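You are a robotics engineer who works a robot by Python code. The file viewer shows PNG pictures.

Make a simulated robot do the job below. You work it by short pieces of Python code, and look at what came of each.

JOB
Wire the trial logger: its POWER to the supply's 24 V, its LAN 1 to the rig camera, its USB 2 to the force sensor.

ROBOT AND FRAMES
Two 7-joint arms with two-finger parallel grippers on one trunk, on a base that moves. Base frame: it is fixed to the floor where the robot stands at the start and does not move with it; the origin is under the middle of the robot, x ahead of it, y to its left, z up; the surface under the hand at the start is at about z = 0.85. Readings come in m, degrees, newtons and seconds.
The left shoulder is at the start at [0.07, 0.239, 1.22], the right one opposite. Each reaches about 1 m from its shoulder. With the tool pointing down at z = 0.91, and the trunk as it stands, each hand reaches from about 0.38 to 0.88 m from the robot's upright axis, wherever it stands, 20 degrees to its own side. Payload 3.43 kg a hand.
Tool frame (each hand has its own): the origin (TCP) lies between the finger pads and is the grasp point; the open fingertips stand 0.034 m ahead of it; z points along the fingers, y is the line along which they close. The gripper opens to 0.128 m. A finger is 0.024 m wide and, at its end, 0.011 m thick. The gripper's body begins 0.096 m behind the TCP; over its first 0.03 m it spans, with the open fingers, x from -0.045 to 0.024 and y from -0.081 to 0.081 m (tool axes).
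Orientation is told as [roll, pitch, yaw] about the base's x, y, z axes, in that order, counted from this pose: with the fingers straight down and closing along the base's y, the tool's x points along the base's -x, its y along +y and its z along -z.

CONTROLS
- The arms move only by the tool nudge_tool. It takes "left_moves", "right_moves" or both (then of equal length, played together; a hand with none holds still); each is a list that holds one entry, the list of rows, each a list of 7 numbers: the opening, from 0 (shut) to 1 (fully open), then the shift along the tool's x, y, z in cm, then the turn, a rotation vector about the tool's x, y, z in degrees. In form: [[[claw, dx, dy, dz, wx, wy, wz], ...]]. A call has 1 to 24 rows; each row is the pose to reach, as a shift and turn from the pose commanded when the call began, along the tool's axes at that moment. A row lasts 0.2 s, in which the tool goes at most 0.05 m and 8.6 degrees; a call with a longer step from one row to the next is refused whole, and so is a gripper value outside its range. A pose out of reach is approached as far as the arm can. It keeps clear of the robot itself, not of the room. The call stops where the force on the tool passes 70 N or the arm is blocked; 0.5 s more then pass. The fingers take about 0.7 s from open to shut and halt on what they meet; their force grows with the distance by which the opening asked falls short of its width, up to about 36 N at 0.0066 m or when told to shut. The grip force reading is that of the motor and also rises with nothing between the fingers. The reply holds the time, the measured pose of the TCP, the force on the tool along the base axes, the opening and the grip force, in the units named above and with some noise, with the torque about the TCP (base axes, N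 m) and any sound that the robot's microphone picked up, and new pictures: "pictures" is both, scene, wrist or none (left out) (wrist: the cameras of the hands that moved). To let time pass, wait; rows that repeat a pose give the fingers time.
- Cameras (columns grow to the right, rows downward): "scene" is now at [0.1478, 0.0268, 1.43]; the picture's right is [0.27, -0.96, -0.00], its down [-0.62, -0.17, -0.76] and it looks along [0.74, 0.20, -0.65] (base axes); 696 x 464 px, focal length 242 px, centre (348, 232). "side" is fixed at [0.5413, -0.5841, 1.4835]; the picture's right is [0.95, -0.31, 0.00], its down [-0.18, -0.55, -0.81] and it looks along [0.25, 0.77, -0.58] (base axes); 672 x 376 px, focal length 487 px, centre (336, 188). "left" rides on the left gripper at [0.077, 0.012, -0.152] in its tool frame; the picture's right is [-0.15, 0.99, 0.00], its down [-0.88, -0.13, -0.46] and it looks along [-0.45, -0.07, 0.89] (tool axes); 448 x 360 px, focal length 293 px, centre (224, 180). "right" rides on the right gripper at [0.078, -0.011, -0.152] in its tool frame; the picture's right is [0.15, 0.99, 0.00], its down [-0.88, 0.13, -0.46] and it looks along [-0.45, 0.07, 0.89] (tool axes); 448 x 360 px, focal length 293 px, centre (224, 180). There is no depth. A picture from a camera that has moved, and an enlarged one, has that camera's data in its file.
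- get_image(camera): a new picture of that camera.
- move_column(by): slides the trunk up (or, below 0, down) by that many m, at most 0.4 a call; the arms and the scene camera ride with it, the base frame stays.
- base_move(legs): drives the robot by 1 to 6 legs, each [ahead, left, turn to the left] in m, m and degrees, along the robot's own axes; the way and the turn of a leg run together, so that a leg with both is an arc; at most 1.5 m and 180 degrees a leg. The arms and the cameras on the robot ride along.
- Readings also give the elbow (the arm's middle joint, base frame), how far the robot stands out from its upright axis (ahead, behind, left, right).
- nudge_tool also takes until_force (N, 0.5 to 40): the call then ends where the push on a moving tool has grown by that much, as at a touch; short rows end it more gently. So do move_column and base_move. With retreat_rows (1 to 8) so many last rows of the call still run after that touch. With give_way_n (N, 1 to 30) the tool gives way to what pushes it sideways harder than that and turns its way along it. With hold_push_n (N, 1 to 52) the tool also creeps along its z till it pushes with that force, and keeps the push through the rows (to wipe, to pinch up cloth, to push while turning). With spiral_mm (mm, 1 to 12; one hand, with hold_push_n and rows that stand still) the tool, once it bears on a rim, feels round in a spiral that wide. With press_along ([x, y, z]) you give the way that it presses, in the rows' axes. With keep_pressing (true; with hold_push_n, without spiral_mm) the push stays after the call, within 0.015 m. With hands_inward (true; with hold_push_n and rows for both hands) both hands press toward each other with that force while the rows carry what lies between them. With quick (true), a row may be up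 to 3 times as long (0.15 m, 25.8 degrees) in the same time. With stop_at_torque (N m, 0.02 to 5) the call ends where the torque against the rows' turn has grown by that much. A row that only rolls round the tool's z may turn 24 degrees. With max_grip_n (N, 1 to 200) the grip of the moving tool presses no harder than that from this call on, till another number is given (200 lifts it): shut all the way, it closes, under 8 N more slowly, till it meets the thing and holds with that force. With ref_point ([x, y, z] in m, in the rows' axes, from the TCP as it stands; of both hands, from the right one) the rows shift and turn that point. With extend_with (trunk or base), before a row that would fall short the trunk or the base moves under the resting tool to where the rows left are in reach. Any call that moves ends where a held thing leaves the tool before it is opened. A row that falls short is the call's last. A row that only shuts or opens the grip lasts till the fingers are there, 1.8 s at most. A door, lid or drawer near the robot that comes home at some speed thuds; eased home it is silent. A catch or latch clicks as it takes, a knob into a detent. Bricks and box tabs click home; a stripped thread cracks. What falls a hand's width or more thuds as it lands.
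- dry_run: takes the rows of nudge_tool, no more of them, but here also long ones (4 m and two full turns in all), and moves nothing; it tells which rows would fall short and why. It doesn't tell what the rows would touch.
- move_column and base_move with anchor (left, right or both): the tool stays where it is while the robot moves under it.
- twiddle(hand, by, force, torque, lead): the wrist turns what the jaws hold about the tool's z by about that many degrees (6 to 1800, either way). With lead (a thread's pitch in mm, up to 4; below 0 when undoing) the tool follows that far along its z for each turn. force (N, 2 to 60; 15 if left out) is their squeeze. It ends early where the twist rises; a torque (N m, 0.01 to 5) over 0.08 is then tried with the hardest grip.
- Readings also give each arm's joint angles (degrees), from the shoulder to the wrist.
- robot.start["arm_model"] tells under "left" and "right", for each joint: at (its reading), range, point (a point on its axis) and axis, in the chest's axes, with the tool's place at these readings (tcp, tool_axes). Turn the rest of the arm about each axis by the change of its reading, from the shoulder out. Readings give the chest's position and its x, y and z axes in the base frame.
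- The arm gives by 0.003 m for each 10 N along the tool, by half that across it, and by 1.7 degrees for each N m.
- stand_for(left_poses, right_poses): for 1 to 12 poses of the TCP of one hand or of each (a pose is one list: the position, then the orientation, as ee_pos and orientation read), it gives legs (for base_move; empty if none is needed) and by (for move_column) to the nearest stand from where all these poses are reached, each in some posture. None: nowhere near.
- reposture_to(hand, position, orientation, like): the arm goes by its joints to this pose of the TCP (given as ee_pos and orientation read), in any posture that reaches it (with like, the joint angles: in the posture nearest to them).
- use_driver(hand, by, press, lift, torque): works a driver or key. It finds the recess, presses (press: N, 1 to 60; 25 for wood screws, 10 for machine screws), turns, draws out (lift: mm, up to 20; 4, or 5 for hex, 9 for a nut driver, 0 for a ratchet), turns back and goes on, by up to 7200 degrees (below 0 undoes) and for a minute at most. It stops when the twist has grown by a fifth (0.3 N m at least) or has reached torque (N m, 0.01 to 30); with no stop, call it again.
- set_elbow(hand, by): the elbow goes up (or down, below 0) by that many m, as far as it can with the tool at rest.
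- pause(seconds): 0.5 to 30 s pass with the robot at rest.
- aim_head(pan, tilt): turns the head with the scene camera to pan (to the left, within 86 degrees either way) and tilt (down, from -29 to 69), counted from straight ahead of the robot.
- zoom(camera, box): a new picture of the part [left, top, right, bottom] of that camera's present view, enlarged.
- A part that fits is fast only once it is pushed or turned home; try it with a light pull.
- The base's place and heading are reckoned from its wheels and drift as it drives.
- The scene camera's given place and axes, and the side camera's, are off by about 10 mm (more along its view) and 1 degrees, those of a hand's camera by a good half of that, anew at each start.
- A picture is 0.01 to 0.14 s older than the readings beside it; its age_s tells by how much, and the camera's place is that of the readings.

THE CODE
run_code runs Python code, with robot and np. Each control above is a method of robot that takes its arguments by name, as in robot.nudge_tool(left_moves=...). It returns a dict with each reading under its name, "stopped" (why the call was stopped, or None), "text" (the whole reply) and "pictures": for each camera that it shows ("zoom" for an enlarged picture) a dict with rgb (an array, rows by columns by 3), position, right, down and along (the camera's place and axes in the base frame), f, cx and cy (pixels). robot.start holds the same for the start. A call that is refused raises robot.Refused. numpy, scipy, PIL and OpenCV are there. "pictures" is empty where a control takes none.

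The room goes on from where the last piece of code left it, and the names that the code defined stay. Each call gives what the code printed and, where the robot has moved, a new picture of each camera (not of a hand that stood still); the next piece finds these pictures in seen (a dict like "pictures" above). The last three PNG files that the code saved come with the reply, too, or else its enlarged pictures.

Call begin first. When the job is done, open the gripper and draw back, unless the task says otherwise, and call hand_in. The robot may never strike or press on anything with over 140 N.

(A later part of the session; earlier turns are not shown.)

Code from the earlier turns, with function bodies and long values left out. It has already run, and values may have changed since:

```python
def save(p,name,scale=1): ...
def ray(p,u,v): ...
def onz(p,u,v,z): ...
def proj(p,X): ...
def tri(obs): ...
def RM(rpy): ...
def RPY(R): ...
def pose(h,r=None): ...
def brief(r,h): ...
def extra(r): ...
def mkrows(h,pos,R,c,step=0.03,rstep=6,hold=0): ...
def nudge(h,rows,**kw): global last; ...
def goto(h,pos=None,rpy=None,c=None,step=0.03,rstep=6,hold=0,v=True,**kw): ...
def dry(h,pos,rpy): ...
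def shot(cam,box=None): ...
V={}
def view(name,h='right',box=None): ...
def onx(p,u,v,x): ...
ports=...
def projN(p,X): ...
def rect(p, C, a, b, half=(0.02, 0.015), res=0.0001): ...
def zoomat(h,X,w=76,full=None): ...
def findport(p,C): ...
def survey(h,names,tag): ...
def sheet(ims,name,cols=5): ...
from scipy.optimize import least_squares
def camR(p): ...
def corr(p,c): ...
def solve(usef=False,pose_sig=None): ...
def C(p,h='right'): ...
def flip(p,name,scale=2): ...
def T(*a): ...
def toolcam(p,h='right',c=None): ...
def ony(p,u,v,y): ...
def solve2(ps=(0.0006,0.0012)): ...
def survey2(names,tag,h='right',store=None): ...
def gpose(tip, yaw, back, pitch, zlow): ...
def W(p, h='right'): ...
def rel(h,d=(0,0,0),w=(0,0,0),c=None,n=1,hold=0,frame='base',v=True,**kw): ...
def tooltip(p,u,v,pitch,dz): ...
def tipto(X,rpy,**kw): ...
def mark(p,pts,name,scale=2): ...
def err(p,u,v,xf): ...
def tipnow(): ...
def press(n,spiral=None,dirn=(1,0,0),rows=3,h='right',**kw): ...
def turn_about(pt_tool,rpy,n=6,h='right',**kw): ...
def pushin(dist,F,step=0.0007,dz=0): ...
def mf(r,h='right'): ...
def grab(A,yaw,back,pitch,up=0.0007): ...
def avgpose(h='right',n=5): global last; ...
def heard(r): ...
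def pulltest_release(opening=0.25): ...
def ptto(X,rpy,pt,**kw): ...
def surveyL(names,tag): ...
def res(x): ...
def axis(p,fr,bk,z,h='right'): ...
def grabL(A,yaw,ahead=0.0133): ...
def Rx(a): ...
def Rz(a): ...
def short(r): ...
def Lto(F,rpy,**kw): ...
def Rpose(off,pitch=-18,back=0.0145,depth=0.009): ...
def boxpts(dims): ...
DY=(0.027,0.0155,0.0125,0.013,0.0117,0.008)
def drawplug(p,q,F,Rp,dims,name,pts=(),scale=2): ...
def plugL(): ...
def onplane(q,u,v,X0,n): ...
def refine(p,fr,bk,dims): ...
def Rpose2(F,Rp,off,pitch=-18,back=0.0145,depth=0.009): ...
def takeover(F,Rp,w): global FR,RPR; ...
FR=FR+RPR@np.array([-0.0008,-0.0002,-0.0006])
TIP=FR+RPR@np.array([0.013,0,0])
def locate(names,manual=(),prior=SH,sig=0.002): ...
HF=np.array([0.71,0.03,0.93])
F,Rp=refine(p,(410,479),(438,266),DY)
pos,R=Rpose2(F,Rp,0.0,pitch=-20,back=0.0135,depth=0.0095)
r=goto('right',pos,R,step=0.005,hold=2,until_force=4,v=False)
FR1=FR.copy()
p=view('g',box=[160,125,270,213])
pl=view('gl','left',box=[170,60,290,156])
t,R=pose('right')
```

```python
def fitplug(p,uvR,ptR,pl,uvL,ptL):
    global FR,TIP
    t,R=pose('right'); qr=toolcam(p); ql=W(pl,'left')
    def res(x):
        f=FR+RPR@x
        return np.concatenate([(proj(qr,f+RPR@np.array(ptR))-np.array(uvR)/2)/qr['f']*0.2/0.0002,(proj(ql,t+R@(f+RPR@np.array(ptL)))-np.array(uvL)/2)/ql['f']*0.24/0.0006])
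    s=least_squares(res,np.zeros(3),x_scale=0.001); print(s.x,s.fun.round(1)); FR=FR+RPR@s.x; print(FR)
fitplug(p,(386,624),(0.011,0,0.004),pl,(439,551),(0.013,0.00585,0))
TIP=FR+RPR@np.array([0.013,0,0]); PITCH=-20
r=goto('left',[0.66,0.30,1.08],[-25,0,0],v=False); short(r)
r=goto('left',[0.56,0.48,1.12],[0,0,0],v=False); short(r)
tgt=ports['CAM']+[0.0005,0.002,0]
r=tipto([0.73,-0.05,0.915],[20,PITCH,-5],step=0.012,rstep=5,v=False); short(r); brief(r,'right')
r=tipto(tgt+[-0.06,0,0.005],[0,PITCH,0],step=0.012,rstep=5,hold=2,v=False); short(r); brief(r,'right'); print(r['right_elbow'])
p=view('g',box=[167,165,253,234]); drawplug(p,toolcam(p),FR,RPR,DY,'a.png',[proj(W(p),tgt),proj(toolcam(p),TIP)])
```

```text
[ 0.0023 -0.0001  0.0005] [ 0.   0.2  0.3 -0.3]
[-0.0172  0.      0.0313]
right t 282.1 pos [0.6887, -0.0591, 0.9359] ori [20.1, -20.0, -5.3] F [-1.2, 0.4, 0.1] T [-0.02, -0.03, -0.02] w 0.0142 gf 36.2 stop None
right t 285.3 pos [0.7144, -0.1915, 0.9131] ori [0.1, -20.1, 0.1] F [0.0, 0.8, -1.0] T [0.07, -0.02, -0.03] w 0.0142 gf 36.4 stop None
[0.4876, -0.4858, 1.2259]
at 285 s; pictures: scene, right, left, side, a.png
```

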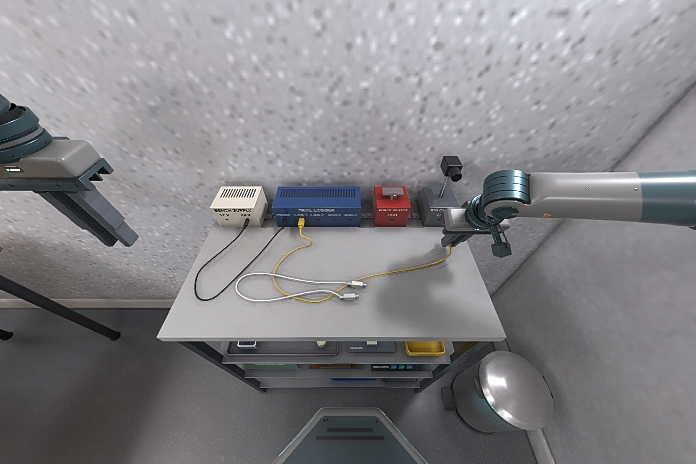

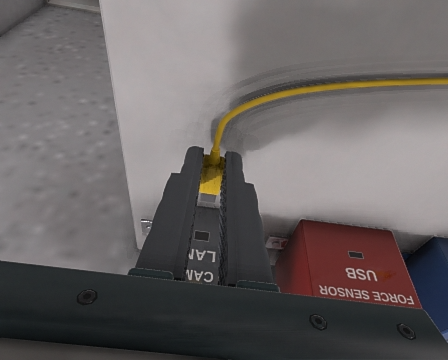

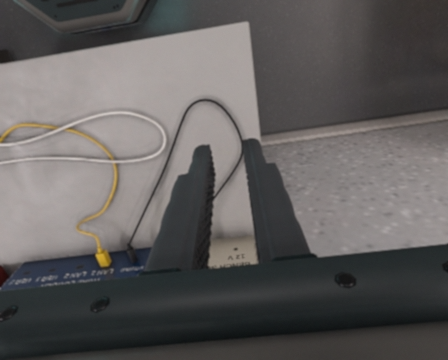

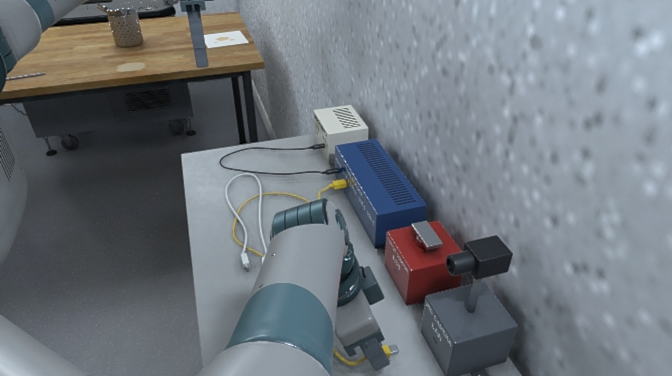

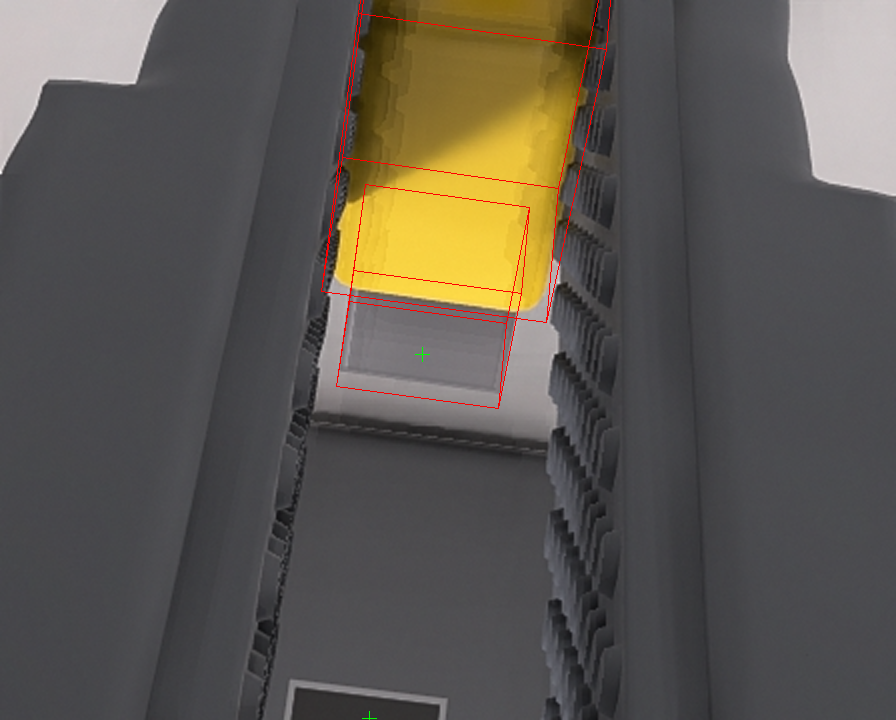

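```python
V['c0']=view('c0',box=[165,205,241,266]); save(V['c0'],'c.png',2)
sh0=locate(['FS','CAM'],prior=np.array([0.0005,0.002,0]))
r=tipto(tgt+[-0.015,0,0.0],[0,PITCH,0],step=0.005,hold=2,until_force=5)
p=view('g',box=[167,165,253,234]); drawplug(p,toolcam(p),FR,RPR,DY,'a.png',[proj(W(p),tgt),proj(toolcam(p),TIP)])
save(shot('side',[340,215,560,376]),'b.png',1.3)
```

```text
['FS', 'CAM'] shift [0.0021 0.0016 0.0008] res [-0.1  1.7  0.1 -1.7  0.8 -0.2  0.4]
right t 287.7 pos [0.7572, -0.19, 0.9073] ori [0.1, -20.1, 0.1] F [0.0, 0.1, -0.2] T [0.02, 0.0, -0.01] w 0.0142 gf 35.9 stop None
  >> left_mean force: [-0.27, -0.1, -0.16]
  >> right_mean force: [0.48, 0.22, -0.22]
  >> right joints allow a turn about the tool's z of: [320.0, -70.0]
at 288 s; pictures: scene, right, side, c.png, a.png, b.png
```

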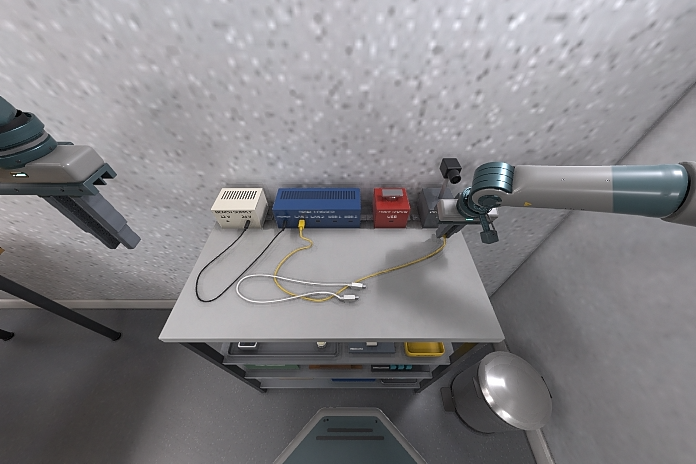

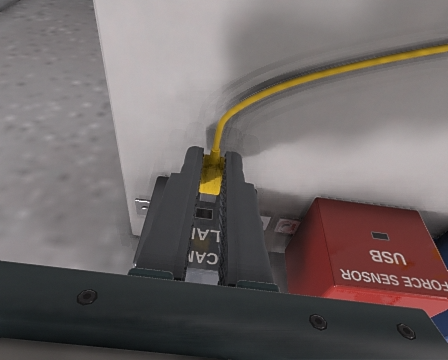

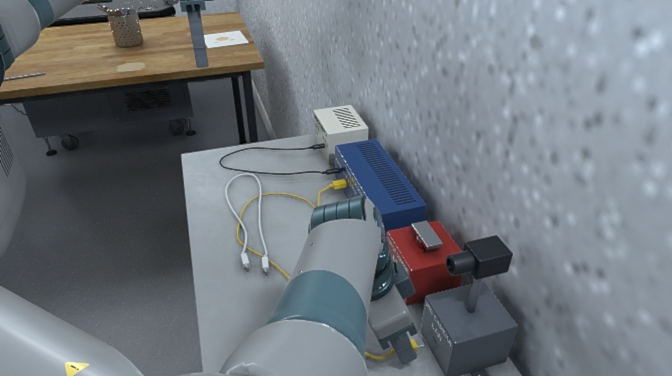

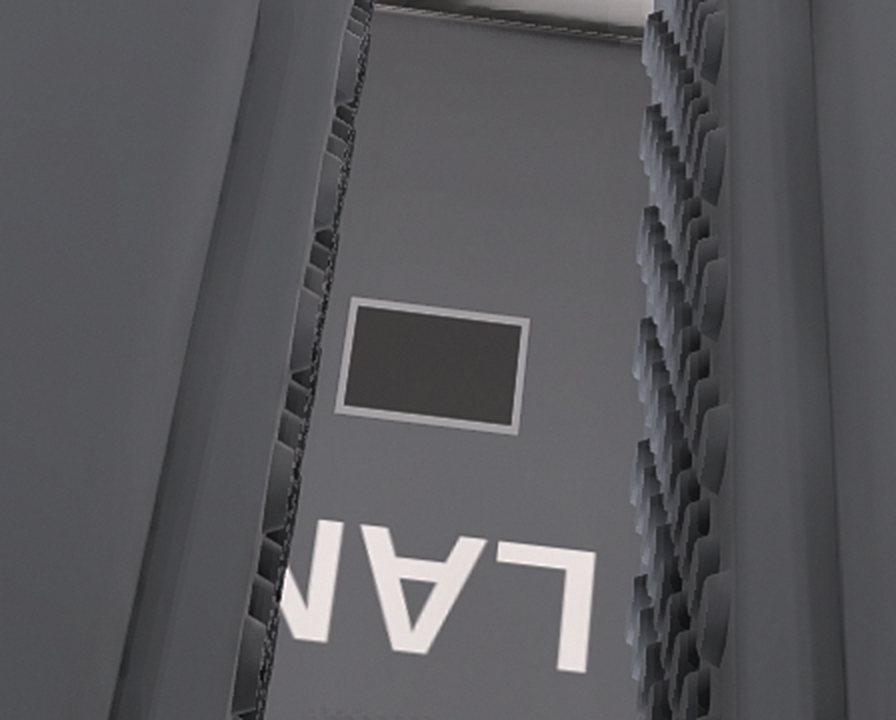

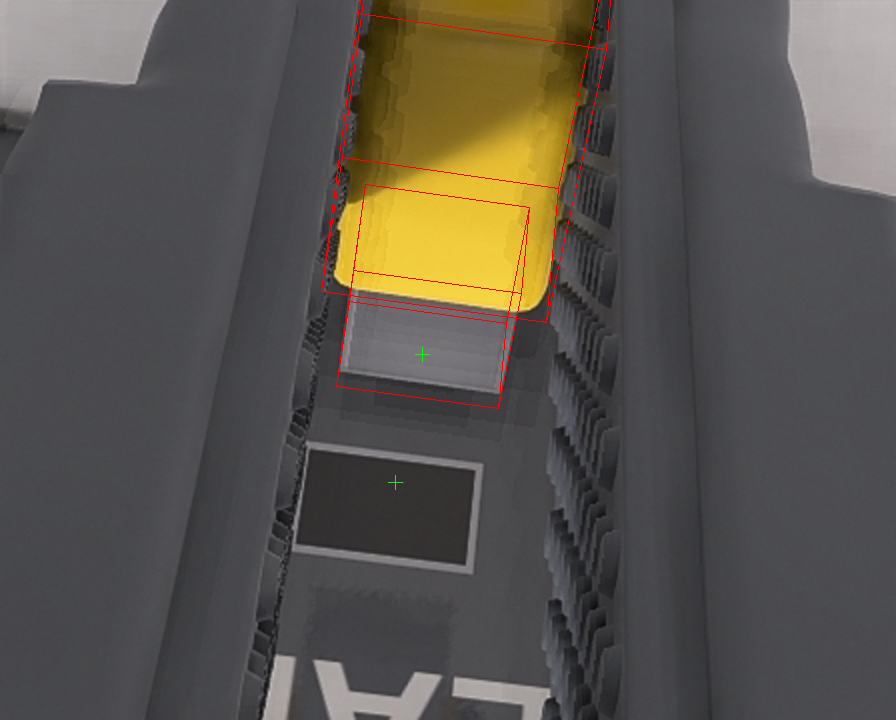

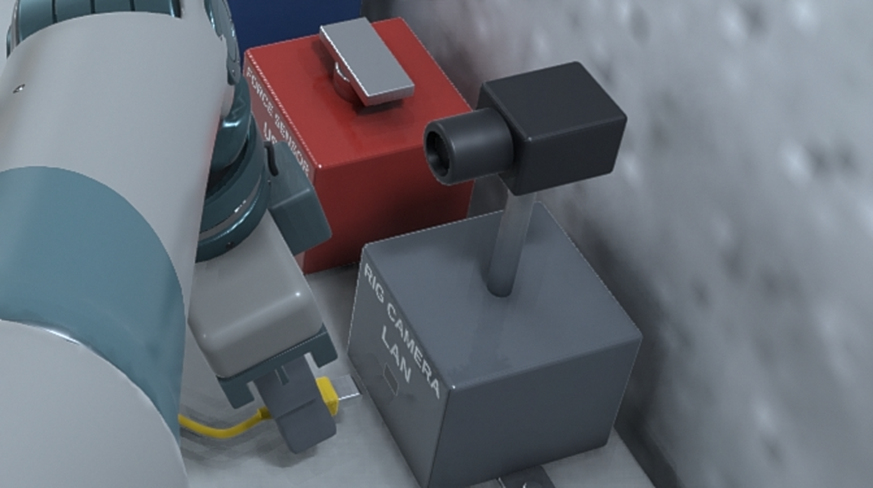

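```python
print(tri([(W(V['c0']),432.5/2,365.5/2),(W(p),389/2,507.5/2)]))
for x in(0.811,0.812,0.813): err(p,389,507.5,x)
sh=locate(['FS'],[('CAM',p,389,507.5)],prior=np.array([0.0005,0.002,0])); print(ports['CAM']+sh-tipnow())
e=err(p,389,507.5,0.8125)
rel('right',e-[0.003,0,0],n=4,hold=2,v=False); print(tipnow())
p=view('g',box=[172,165,248,226]); drawplug(p,toolcam(p),FR,RPR,DY,'a.png',[proj(toolcam(p),TIP)])
save(shot('side',[380,313,492,376]),'b.png',1.3)
```

```text
(array([ 0.8129, -0.1906,  0.8863]), [array([0.7876, 0.0855]), array([-0.8017, -0.0903])])
port [ 0.811  -0.1906  0.8877] port-tip [ 0.0139 -0.0007  0.0039]
port [ 0.812  -0.1905  0.887 ] port-tip [ 0.0149 -0.0007  0.0032]
port [ 0.813  -0.1905  0.8863] port-tip [ 0.0159 -0.0007  0.0024]
['FS', 'CAM'] shift [0.0026 0.0018 0.0002] res [-0.2  2.5  0.2 -2.5  1.  -0.1  0.1]
[ 0.0172 -0.0006  0.0009]
port [ 0.8125 -0.1905  0.8866] port-tip [ 0.0154 -0.0007  0.0028]
[ 0.8095 -0.19    0.8875]
at 289 s; pictures: scene, right, side, a.png, b.png
```

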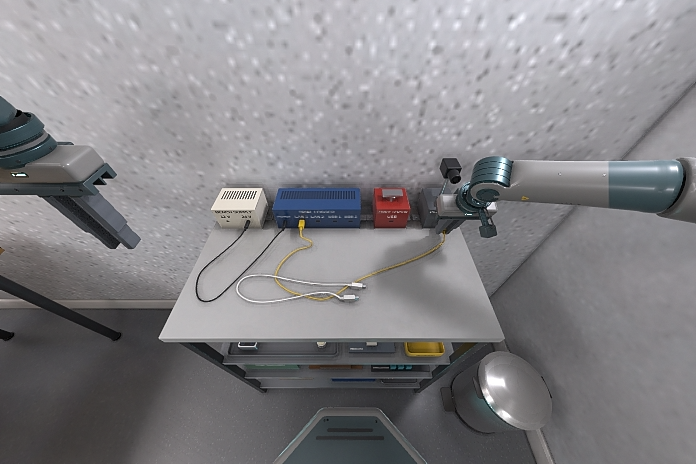

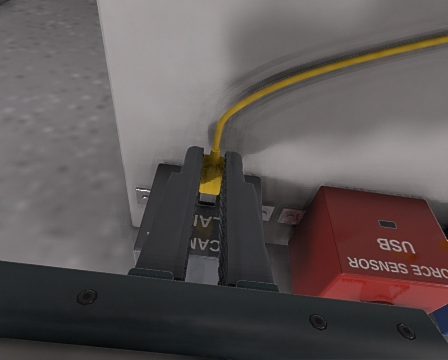

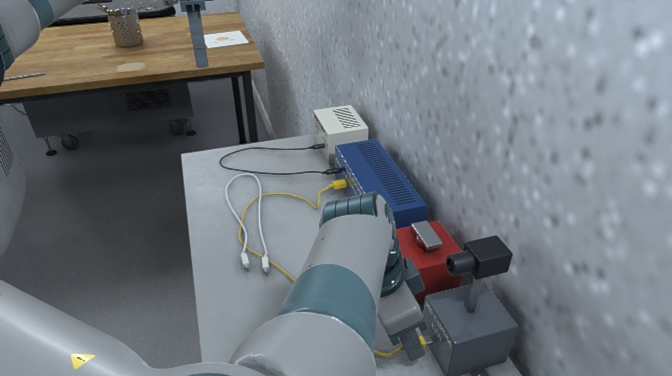

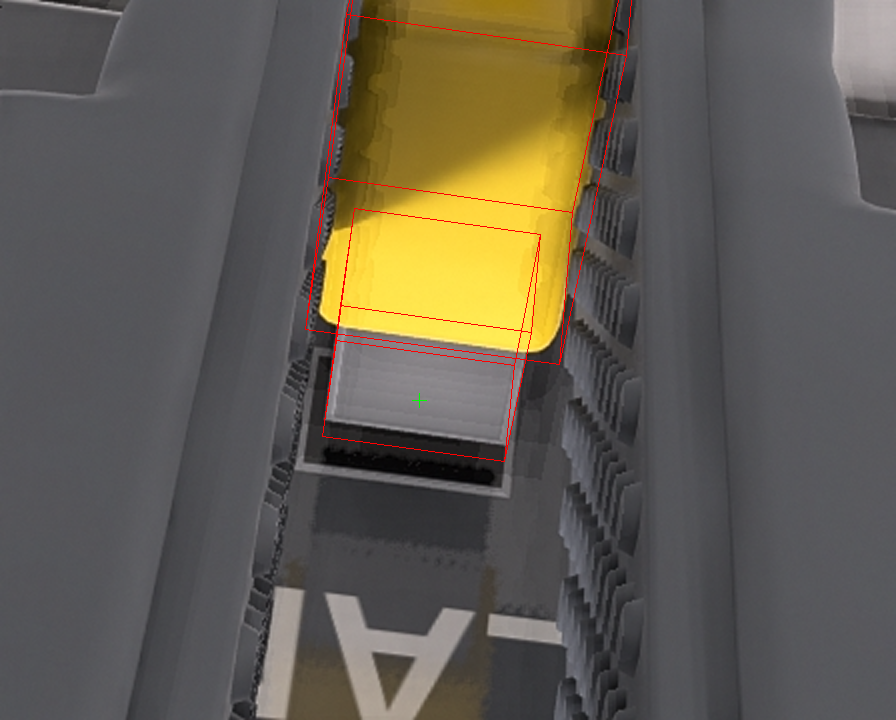

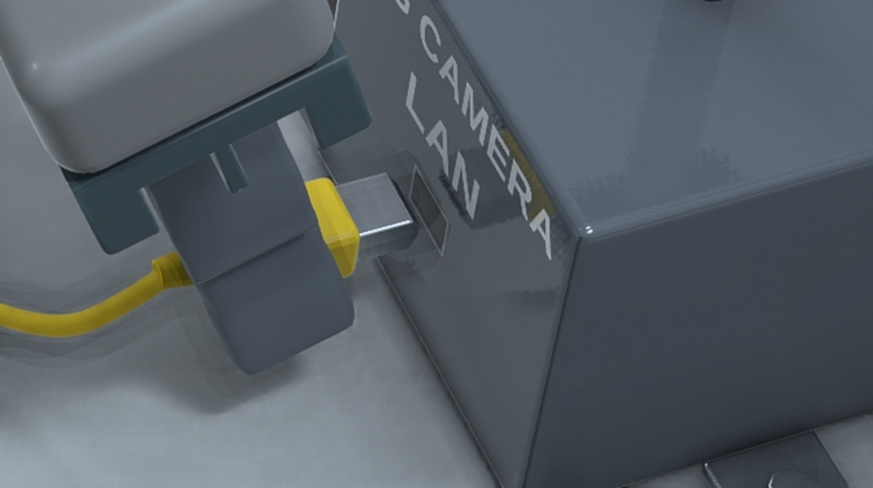

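```python
ps=shot('side',[380,313,492,376])
def offset(obs,guess):
    # obs: (camera, scale, [(plug offset, uv)], [(port offset, uv)]); only differences within one picture are used
    T0=tipnow()
    def res(x):
        o=[]
        for q,sc,pl_,po_,sg in obs:
            a=np.mean([proj(q,T0+np.array(d))-np.array(uv)/sc for d,uv in pl_],0); b=np.mean([proj(q,T0+x+np.array(d))-np.array(uv)/sc for d,uv in po_],0)
            o+=list((a-b)*sc/sg)
        return np.array(o)
    s=least_squares(res,np.array(guess),x_scale=0.001); print('port-tip',s.x,s.fun.round(1),np.sqrt(np.diag(np.linalg.inv(s.jac.T@s.jac)))); return s.x
a,b,c,d_=0.00585,0.004,0.00725,0.0053
e=offset([(ps,1.3,[((-0.002,-a,b),(412,222)),((-0.002,a,b),(386,173))],[((0,-c,d_),(447,226)),((0,c,d_),(416,166))],1.5),
          (W(p),2,[((-0.002,-a,b),(327,420)),((-0.002,a,b),(504,443))],[((0,-c,d_),(297,469)),((0,c,d_),(509,497))],2)],[0.003,0,0])
```

```text
port-tip [ 0.005  -0.0002 -0.0026] [-0.4  1.7  0.4  0.7] [0.0004 0.0001 0.0003]
at 289 s; pictures: 485_zoom.png
```

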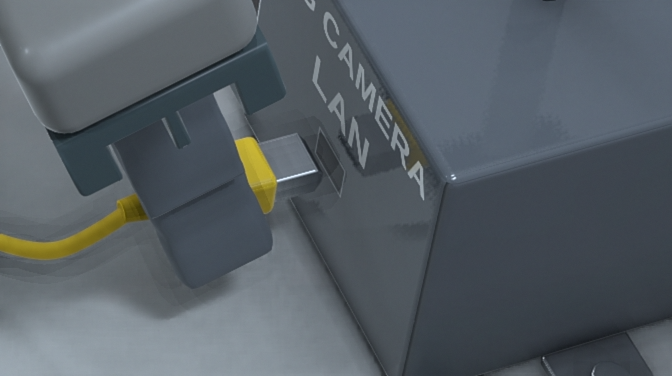

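```python
rel('right',e-[0.002,0,0],n=2,hold=2,v=False); print(tipnow())
p=view('g',box=[172,165,248,226]); save(p,'a.png',2)
ps=shot('side',[380,313,492,376]); save(ps,'b.png',2)
```

```text
[ 0.8122 -0.1907  0.8864]
at 290 s; pictures: scene, side, a.png, b.png
```

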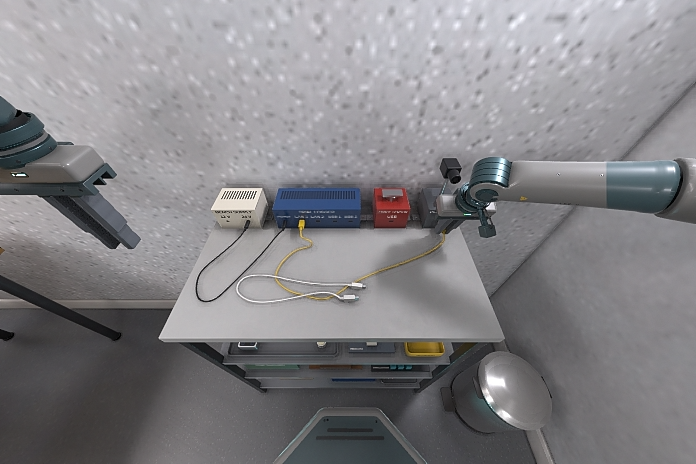

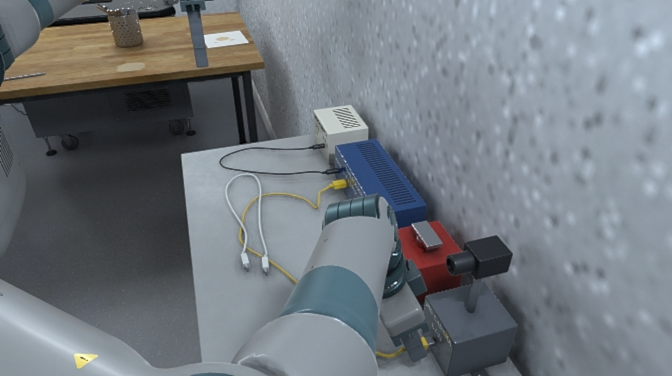

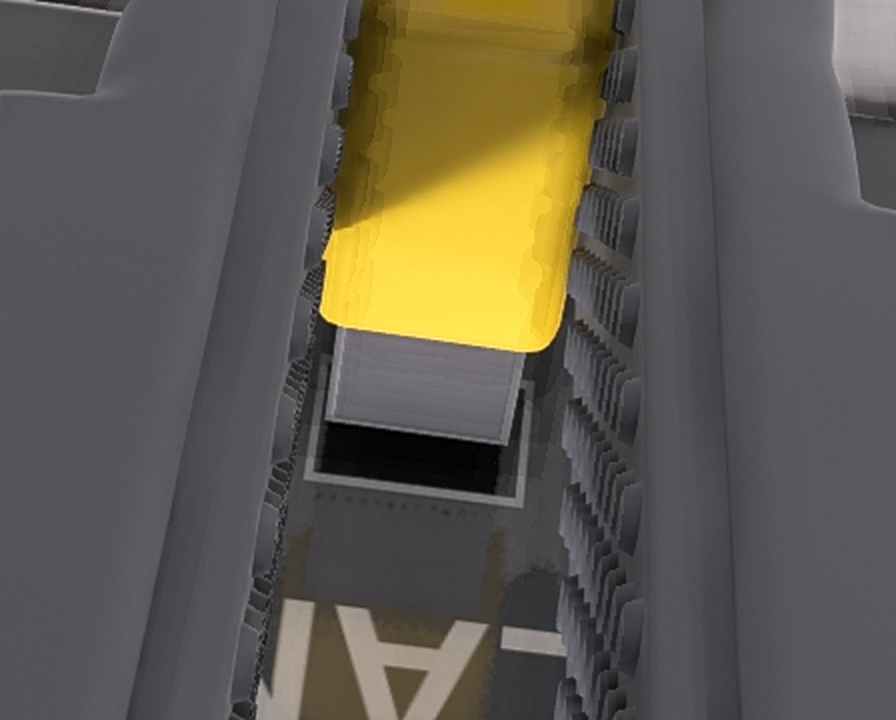

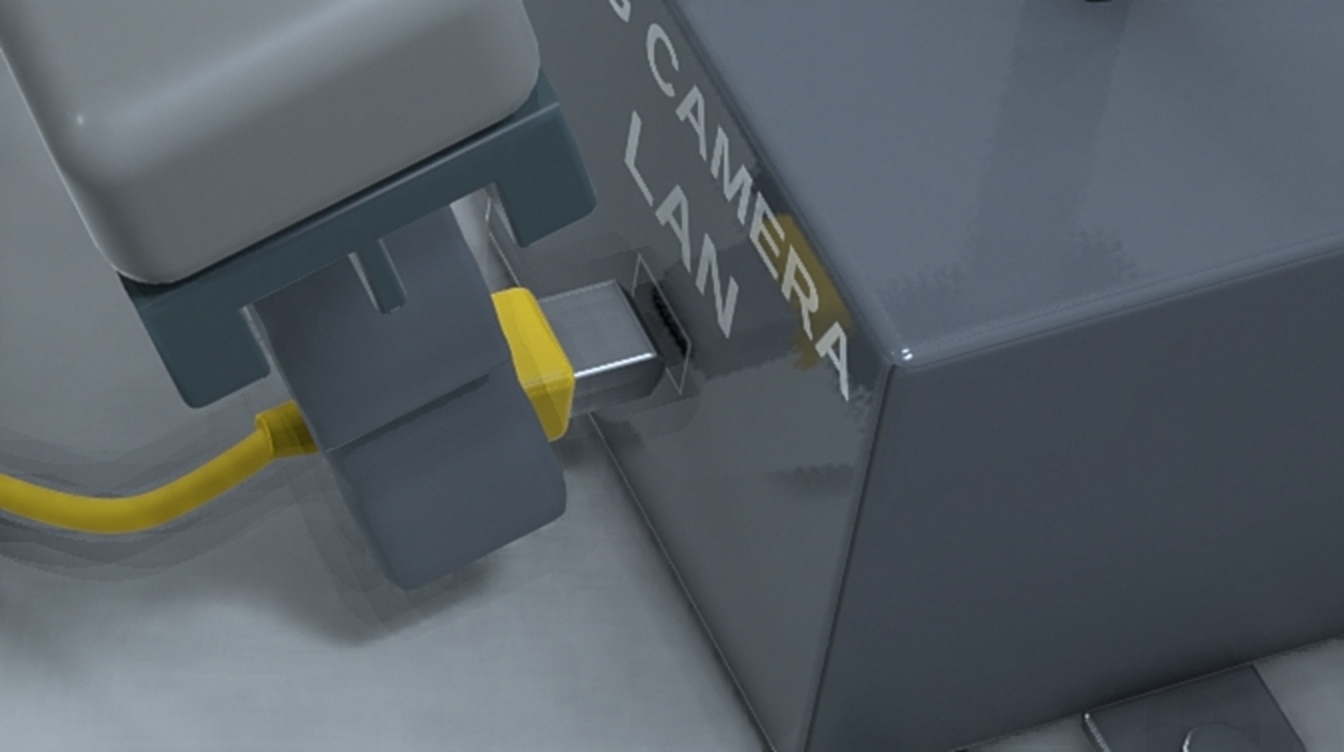

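```python
e=offset([(ps,2,[((-0.002,-a,b),(654,354)),((-0.002,a,b),(614,280))],[((0,-c,d_),(690,348)),((0,c,d_),(641,255))],2),
          (W(p),2,[((-0.002,-a,b),(327,420)),((-0.002,a,b),(507,444))],[((0,-c,d_),(305,478)),((0,c,d_),(522,507))],2)],[0.003,0,0])
rel('right',[0.001,e[1],e[2]],n=1,hold=1,v=False)
r=pushin(0.0168,14)
p=view('g',box=[172,165,248,226]); save(p,'a.png',2)
```

```text
port-tip [0.0024 0.0003 0.0001] [-0.3  1.3  0.4  0.6] [0.0003 0.0001 0.0003]
right t 295.6 pos [0.7865, -0.1899, 0.9097] ori [-0.1, -19.6, 0.0] F [-8.0, -0.2, 3.8] T [-0.03, 0.11, 0.03] w 0.0142 gf 35.7 stop None
  >> right joints allow a turn about the tool's z of: [300.0, -60.0]
  >> heard: snap
tip [ 0.8262 -0.1899  0.8859]
at 296 s; pictures: scene, right, side, a.png
```

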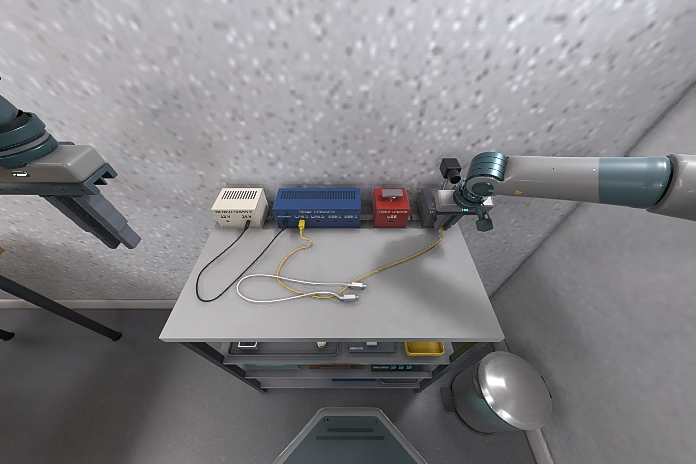

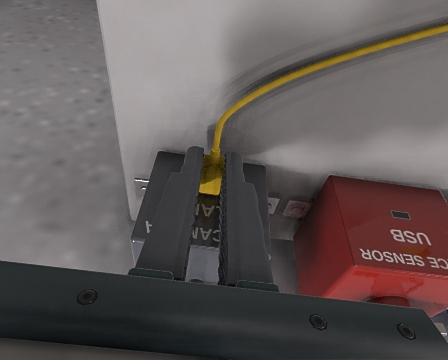

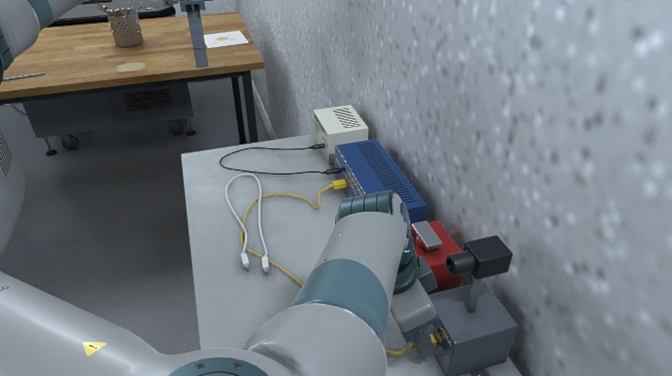

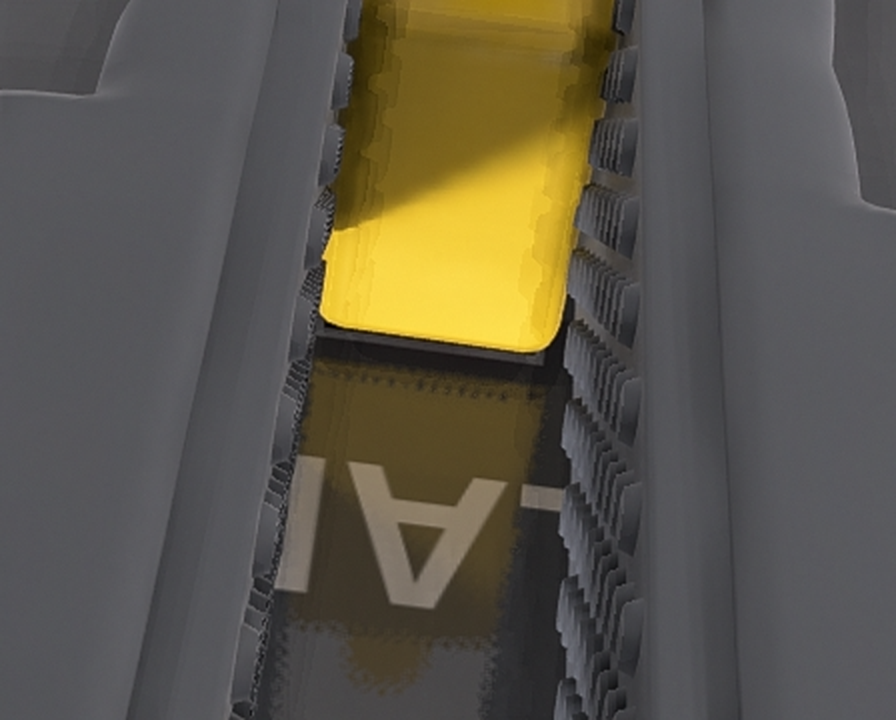

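```python
r=pushin(0.0045,14,dz=0.0004)
p=view('g',box=[172,165,248,226]); save(p,'a.png',2)
pulltest_release(0.22)
r=rel('right',[-0.045,0,0.05],n=6,hold=1,v=False); brief(r,'right')
save(shot('side',[380,313,492,376]),'b.png',1.5)
```

```text
right t 297.3 pos [0.7861, -0.1908, 0.91] ori [-0.1, -19.1, 0.2] F [-15.8, 0.5, 2.5] T [0.02, 0.27, 0.03] w 0.0142 gf 36.2 stop None
  >> right joints allow a turn about the tool's z of: [300.0, -60.0]
tip [ 0.8256 -0.1907  0.8858]
[-8.35 -0.23  0.7 ] [ 0.8257 -0.1906  0.8861] []
[-0.75  0.59  0.19] [ 0.8256 -0.1906  0.8859] []
[ 2.55 -0.21 -0.15] [ 0.8256 -0.1908  0.886 ] []
[0.49 1.1  0.08]
right t 302.4 pos [0.7876, -0.1905, 0.909] ori [-0.1, -19.9, 0.2] F [0.1, 0.5, 0.0] T [-0.02, -0.03, -0.03] w 0.0288 gf 0.0 stop None
right t 304.1 pos [0.7421, -0.1902, 0.9591] ori [-0.1, -19.9, 0.2] F [-0.7, -0.1, 0.0] T [0.02, -0.01, -0.01] w 0.0288 gf 0.0 stop None
at 304 s; pictures: scene, right, side, a.png, b.png
```

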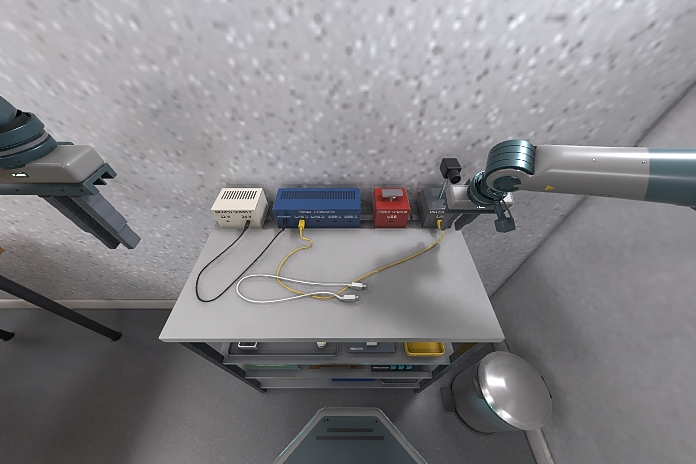

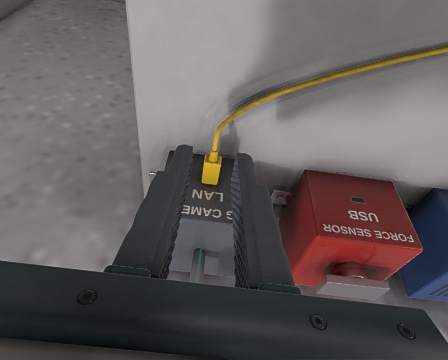

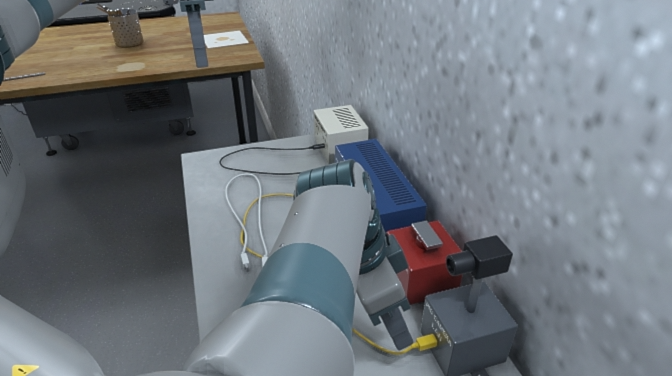

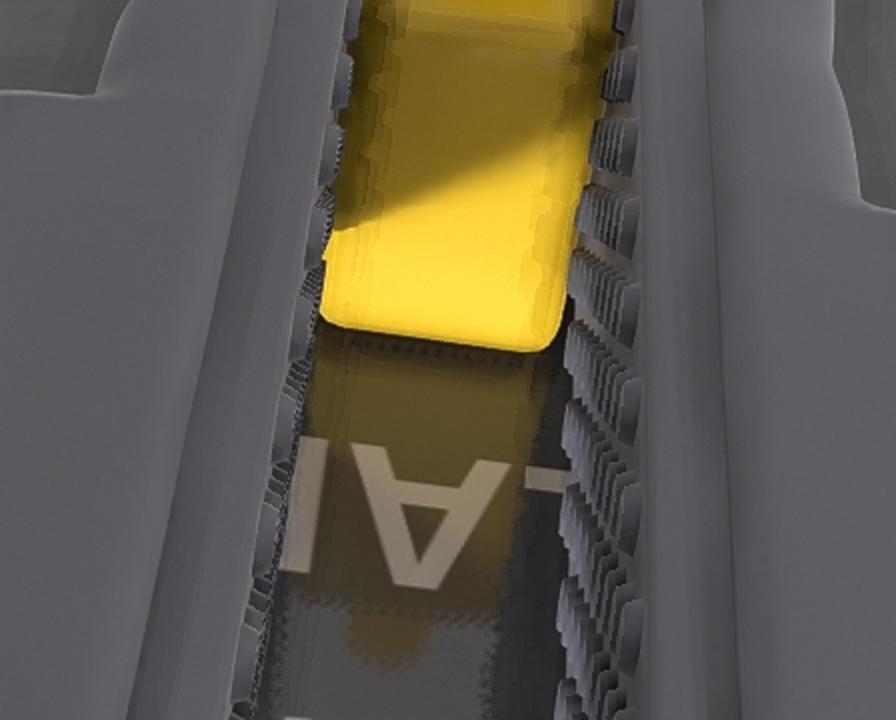

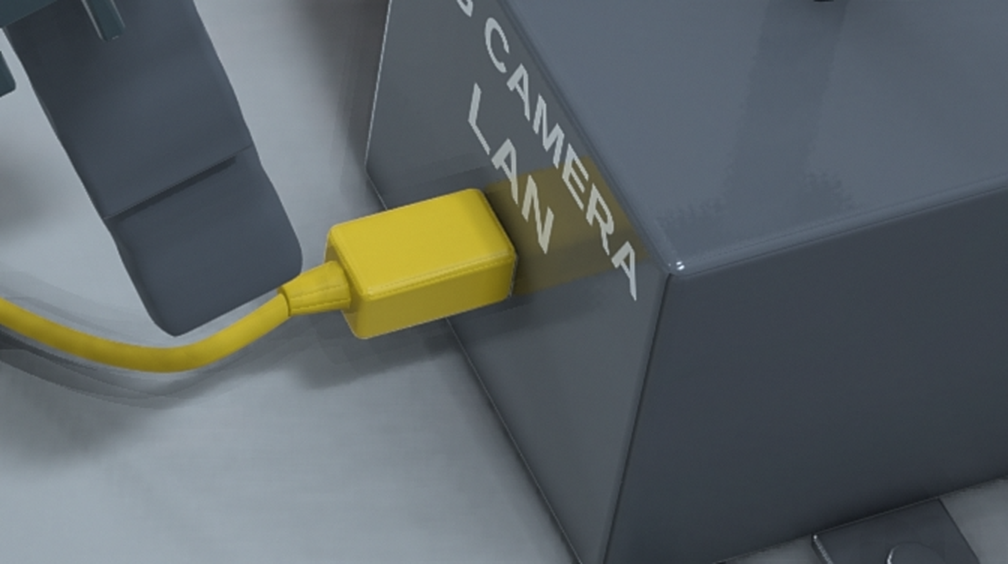

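```python
r=goto('right',[0.60,-0.22,1.05],[0,0,0],v=False); short(r)
r=goto('left',[0.56,0.42,1.22],[0,0,0],v=False); short(r); j=list(r['left_joint angles']); print(j)
like=j[:4]+[j[4]+180,-j[5],j[6]+180]
try:
    r=robot.reposture_to(hand='left',position=[0.56,0.42,1.22],orientation=[0,0,0],like=like); last=r; brief(r,'left'); extra(r); print(r['left_joint angles'])
except robot.Refused as ex: print('refused',ex)
dry('left',[0.60,0.045,0.90],[0,0,-95])
save(shot('scene',[225,245,385,325]),'a.png',1.5)
```

```text
[116.7, 63.1, -82.2, 121.9, -61.9, 109.5, -115.9]
left t 313.7 pos [0.5595, 0.42, 1.2212] ori [-0.2, 0.1, -0.3] F [-0.8, 0.3, 0.3] T [-0.02, 0.0, -0.01] w 0.0208 gf 0.1 stop None
[116.3, 63.4, -82.0, 122.1, 118.0, -109.4, 63.9]
every row is in reach
at 314 s; pictures: scene, right, left, side, a.png
```

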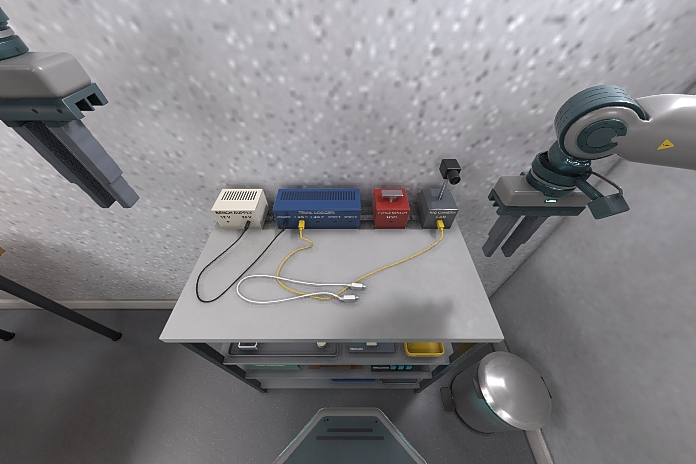

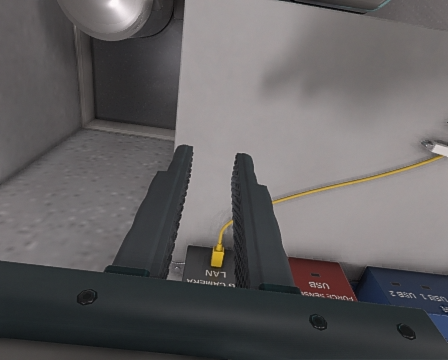

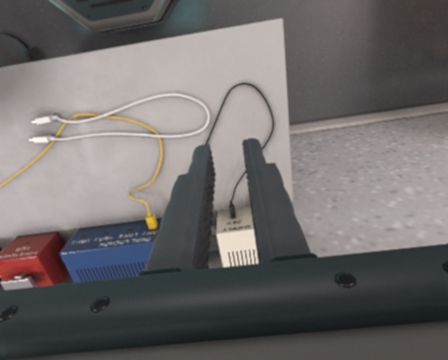

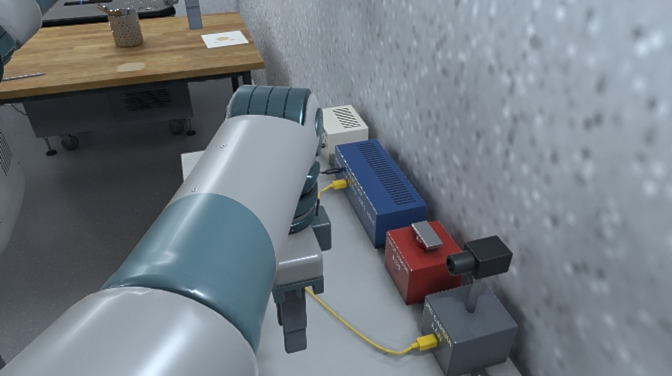

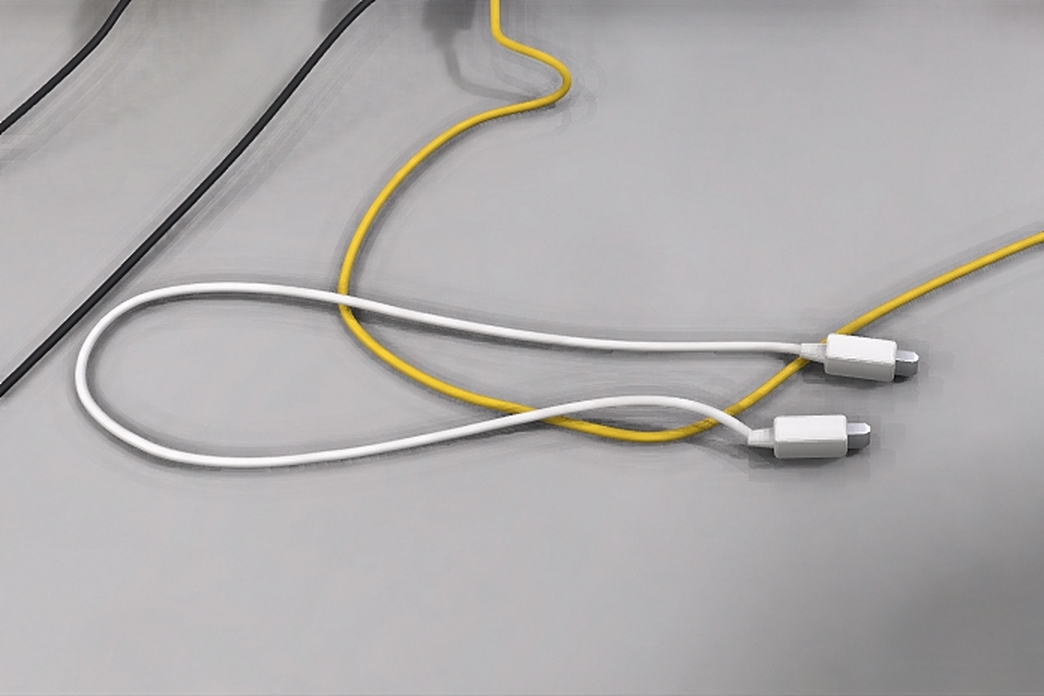

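```python
pl=W(dict(seen['left'],tcp=pose('left')),'left'); print(onz(pl,35,139,0.86),onz(pl,50,138,0.86),onz(pl,37,121,0.86))
Aw=onz(pl,35,139,0.86)
pos,R=gpose(Aw,-97,-0.0135,0,0.88)
r=goto('left',[0.60,0.18,1.03],[0,0,-55],c=0.16,v=False); short(r)
r=goto('left',pos+[0,0,0.04],R,v=False); short(r)
r=goto('left',pos,R,hold=2)
p=view('g','left',box=[170,70,300,174]); save(p,'a.png',2)
```

```text
[0.6023 0.0526 0.86  ] [0.6046 0.0811 0.86  ] [0.5708 0.0711 0.86  ]
left t 320.2 pos [0.6, 0.0402, 0.914] ori [0.0, -0.1, -97.2] F [0.8, -0.6, 0.1] T [0.0, 0.03, 0.03] w 0.0208 gf 0.0 stop None
  >> left_mean force: [-0.51, -0.47, -1.14]
  >> right_mean force: [0.04, -0.22, -0.34]
  >> left joints allow a turn about the tool's z of: [170.0, -170.0]
at 320 s; pictures: scene, left, side, a.png
```

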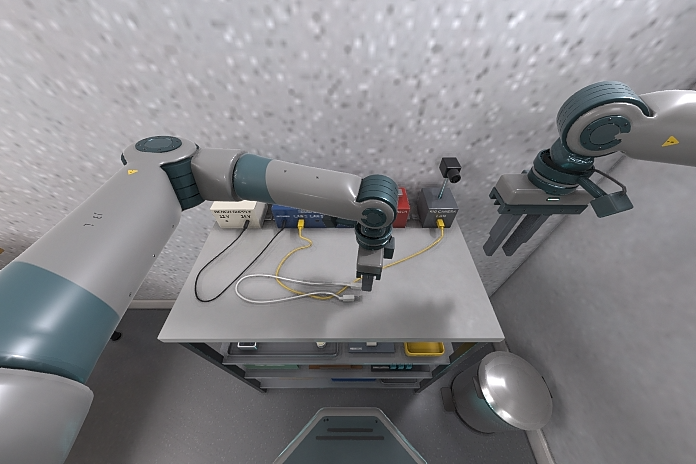

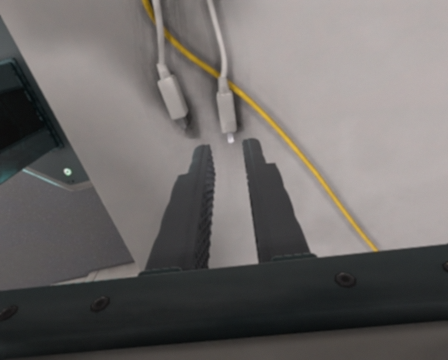

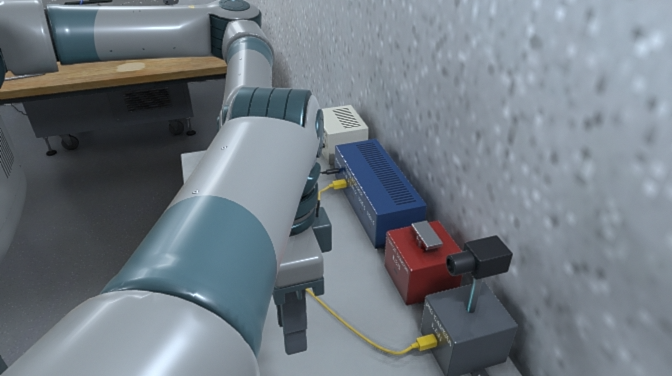

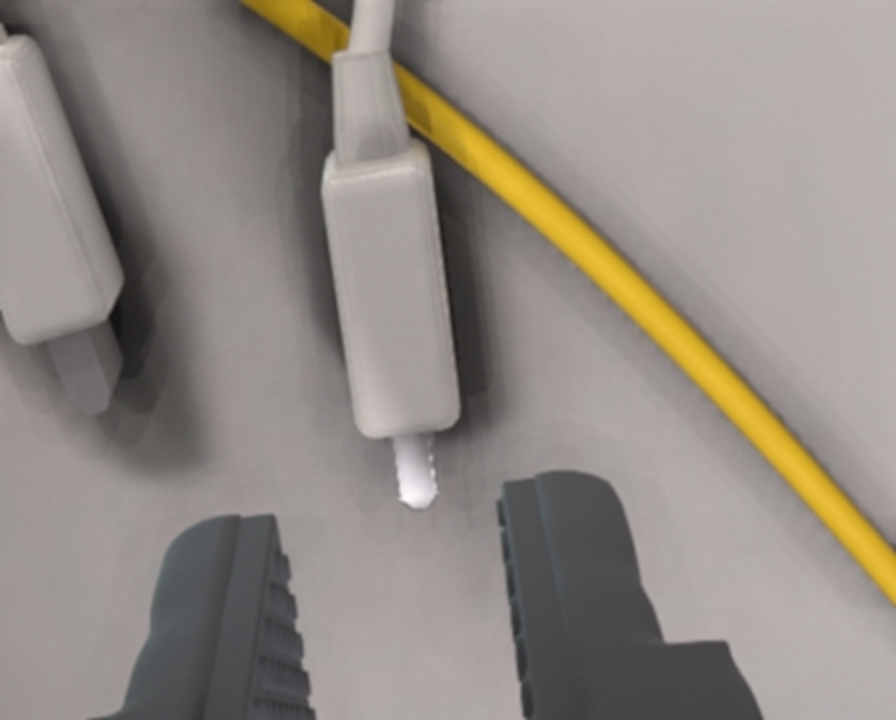

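```python
A,B,yaw=axis(p,(410,433),(379,175),0.8645,'left')
rel('left',c=0.125,v=False)
grabL(A,yaw,0.013)
p=view('g','left',box=[180,90,290,178]); save(p,'a.png',2)
```

```text
[0.6042 0.0527 0.8645] [0.6081 0.079  0.8645] -98.5006144685031 0.02656576868711416
left t 322.3 pos [0.6018, 0.0382, 0.8906] ori [0.2, 0.0, -98.1] F [0.5, -0.3, -0.6] T [0.03, 0.0, -0.02] w 0.0159 gf 0.1 stop None
left t 324.8 pos [0.6019, 0.0399, 0.8825] ori [0.1, 0.0, -98.1] F [-0.5, 0.3, 0.5] T [-0.02, 0.02, 0.02] w 0.0159 gf 0.0 stop stopped in row 10 (left hand): the force on the tool changed by as much as was asked; the commanded pose now lies on the row's line, as far along as the tool got
at 325 s; pictures: scene, left, side, a.png
```

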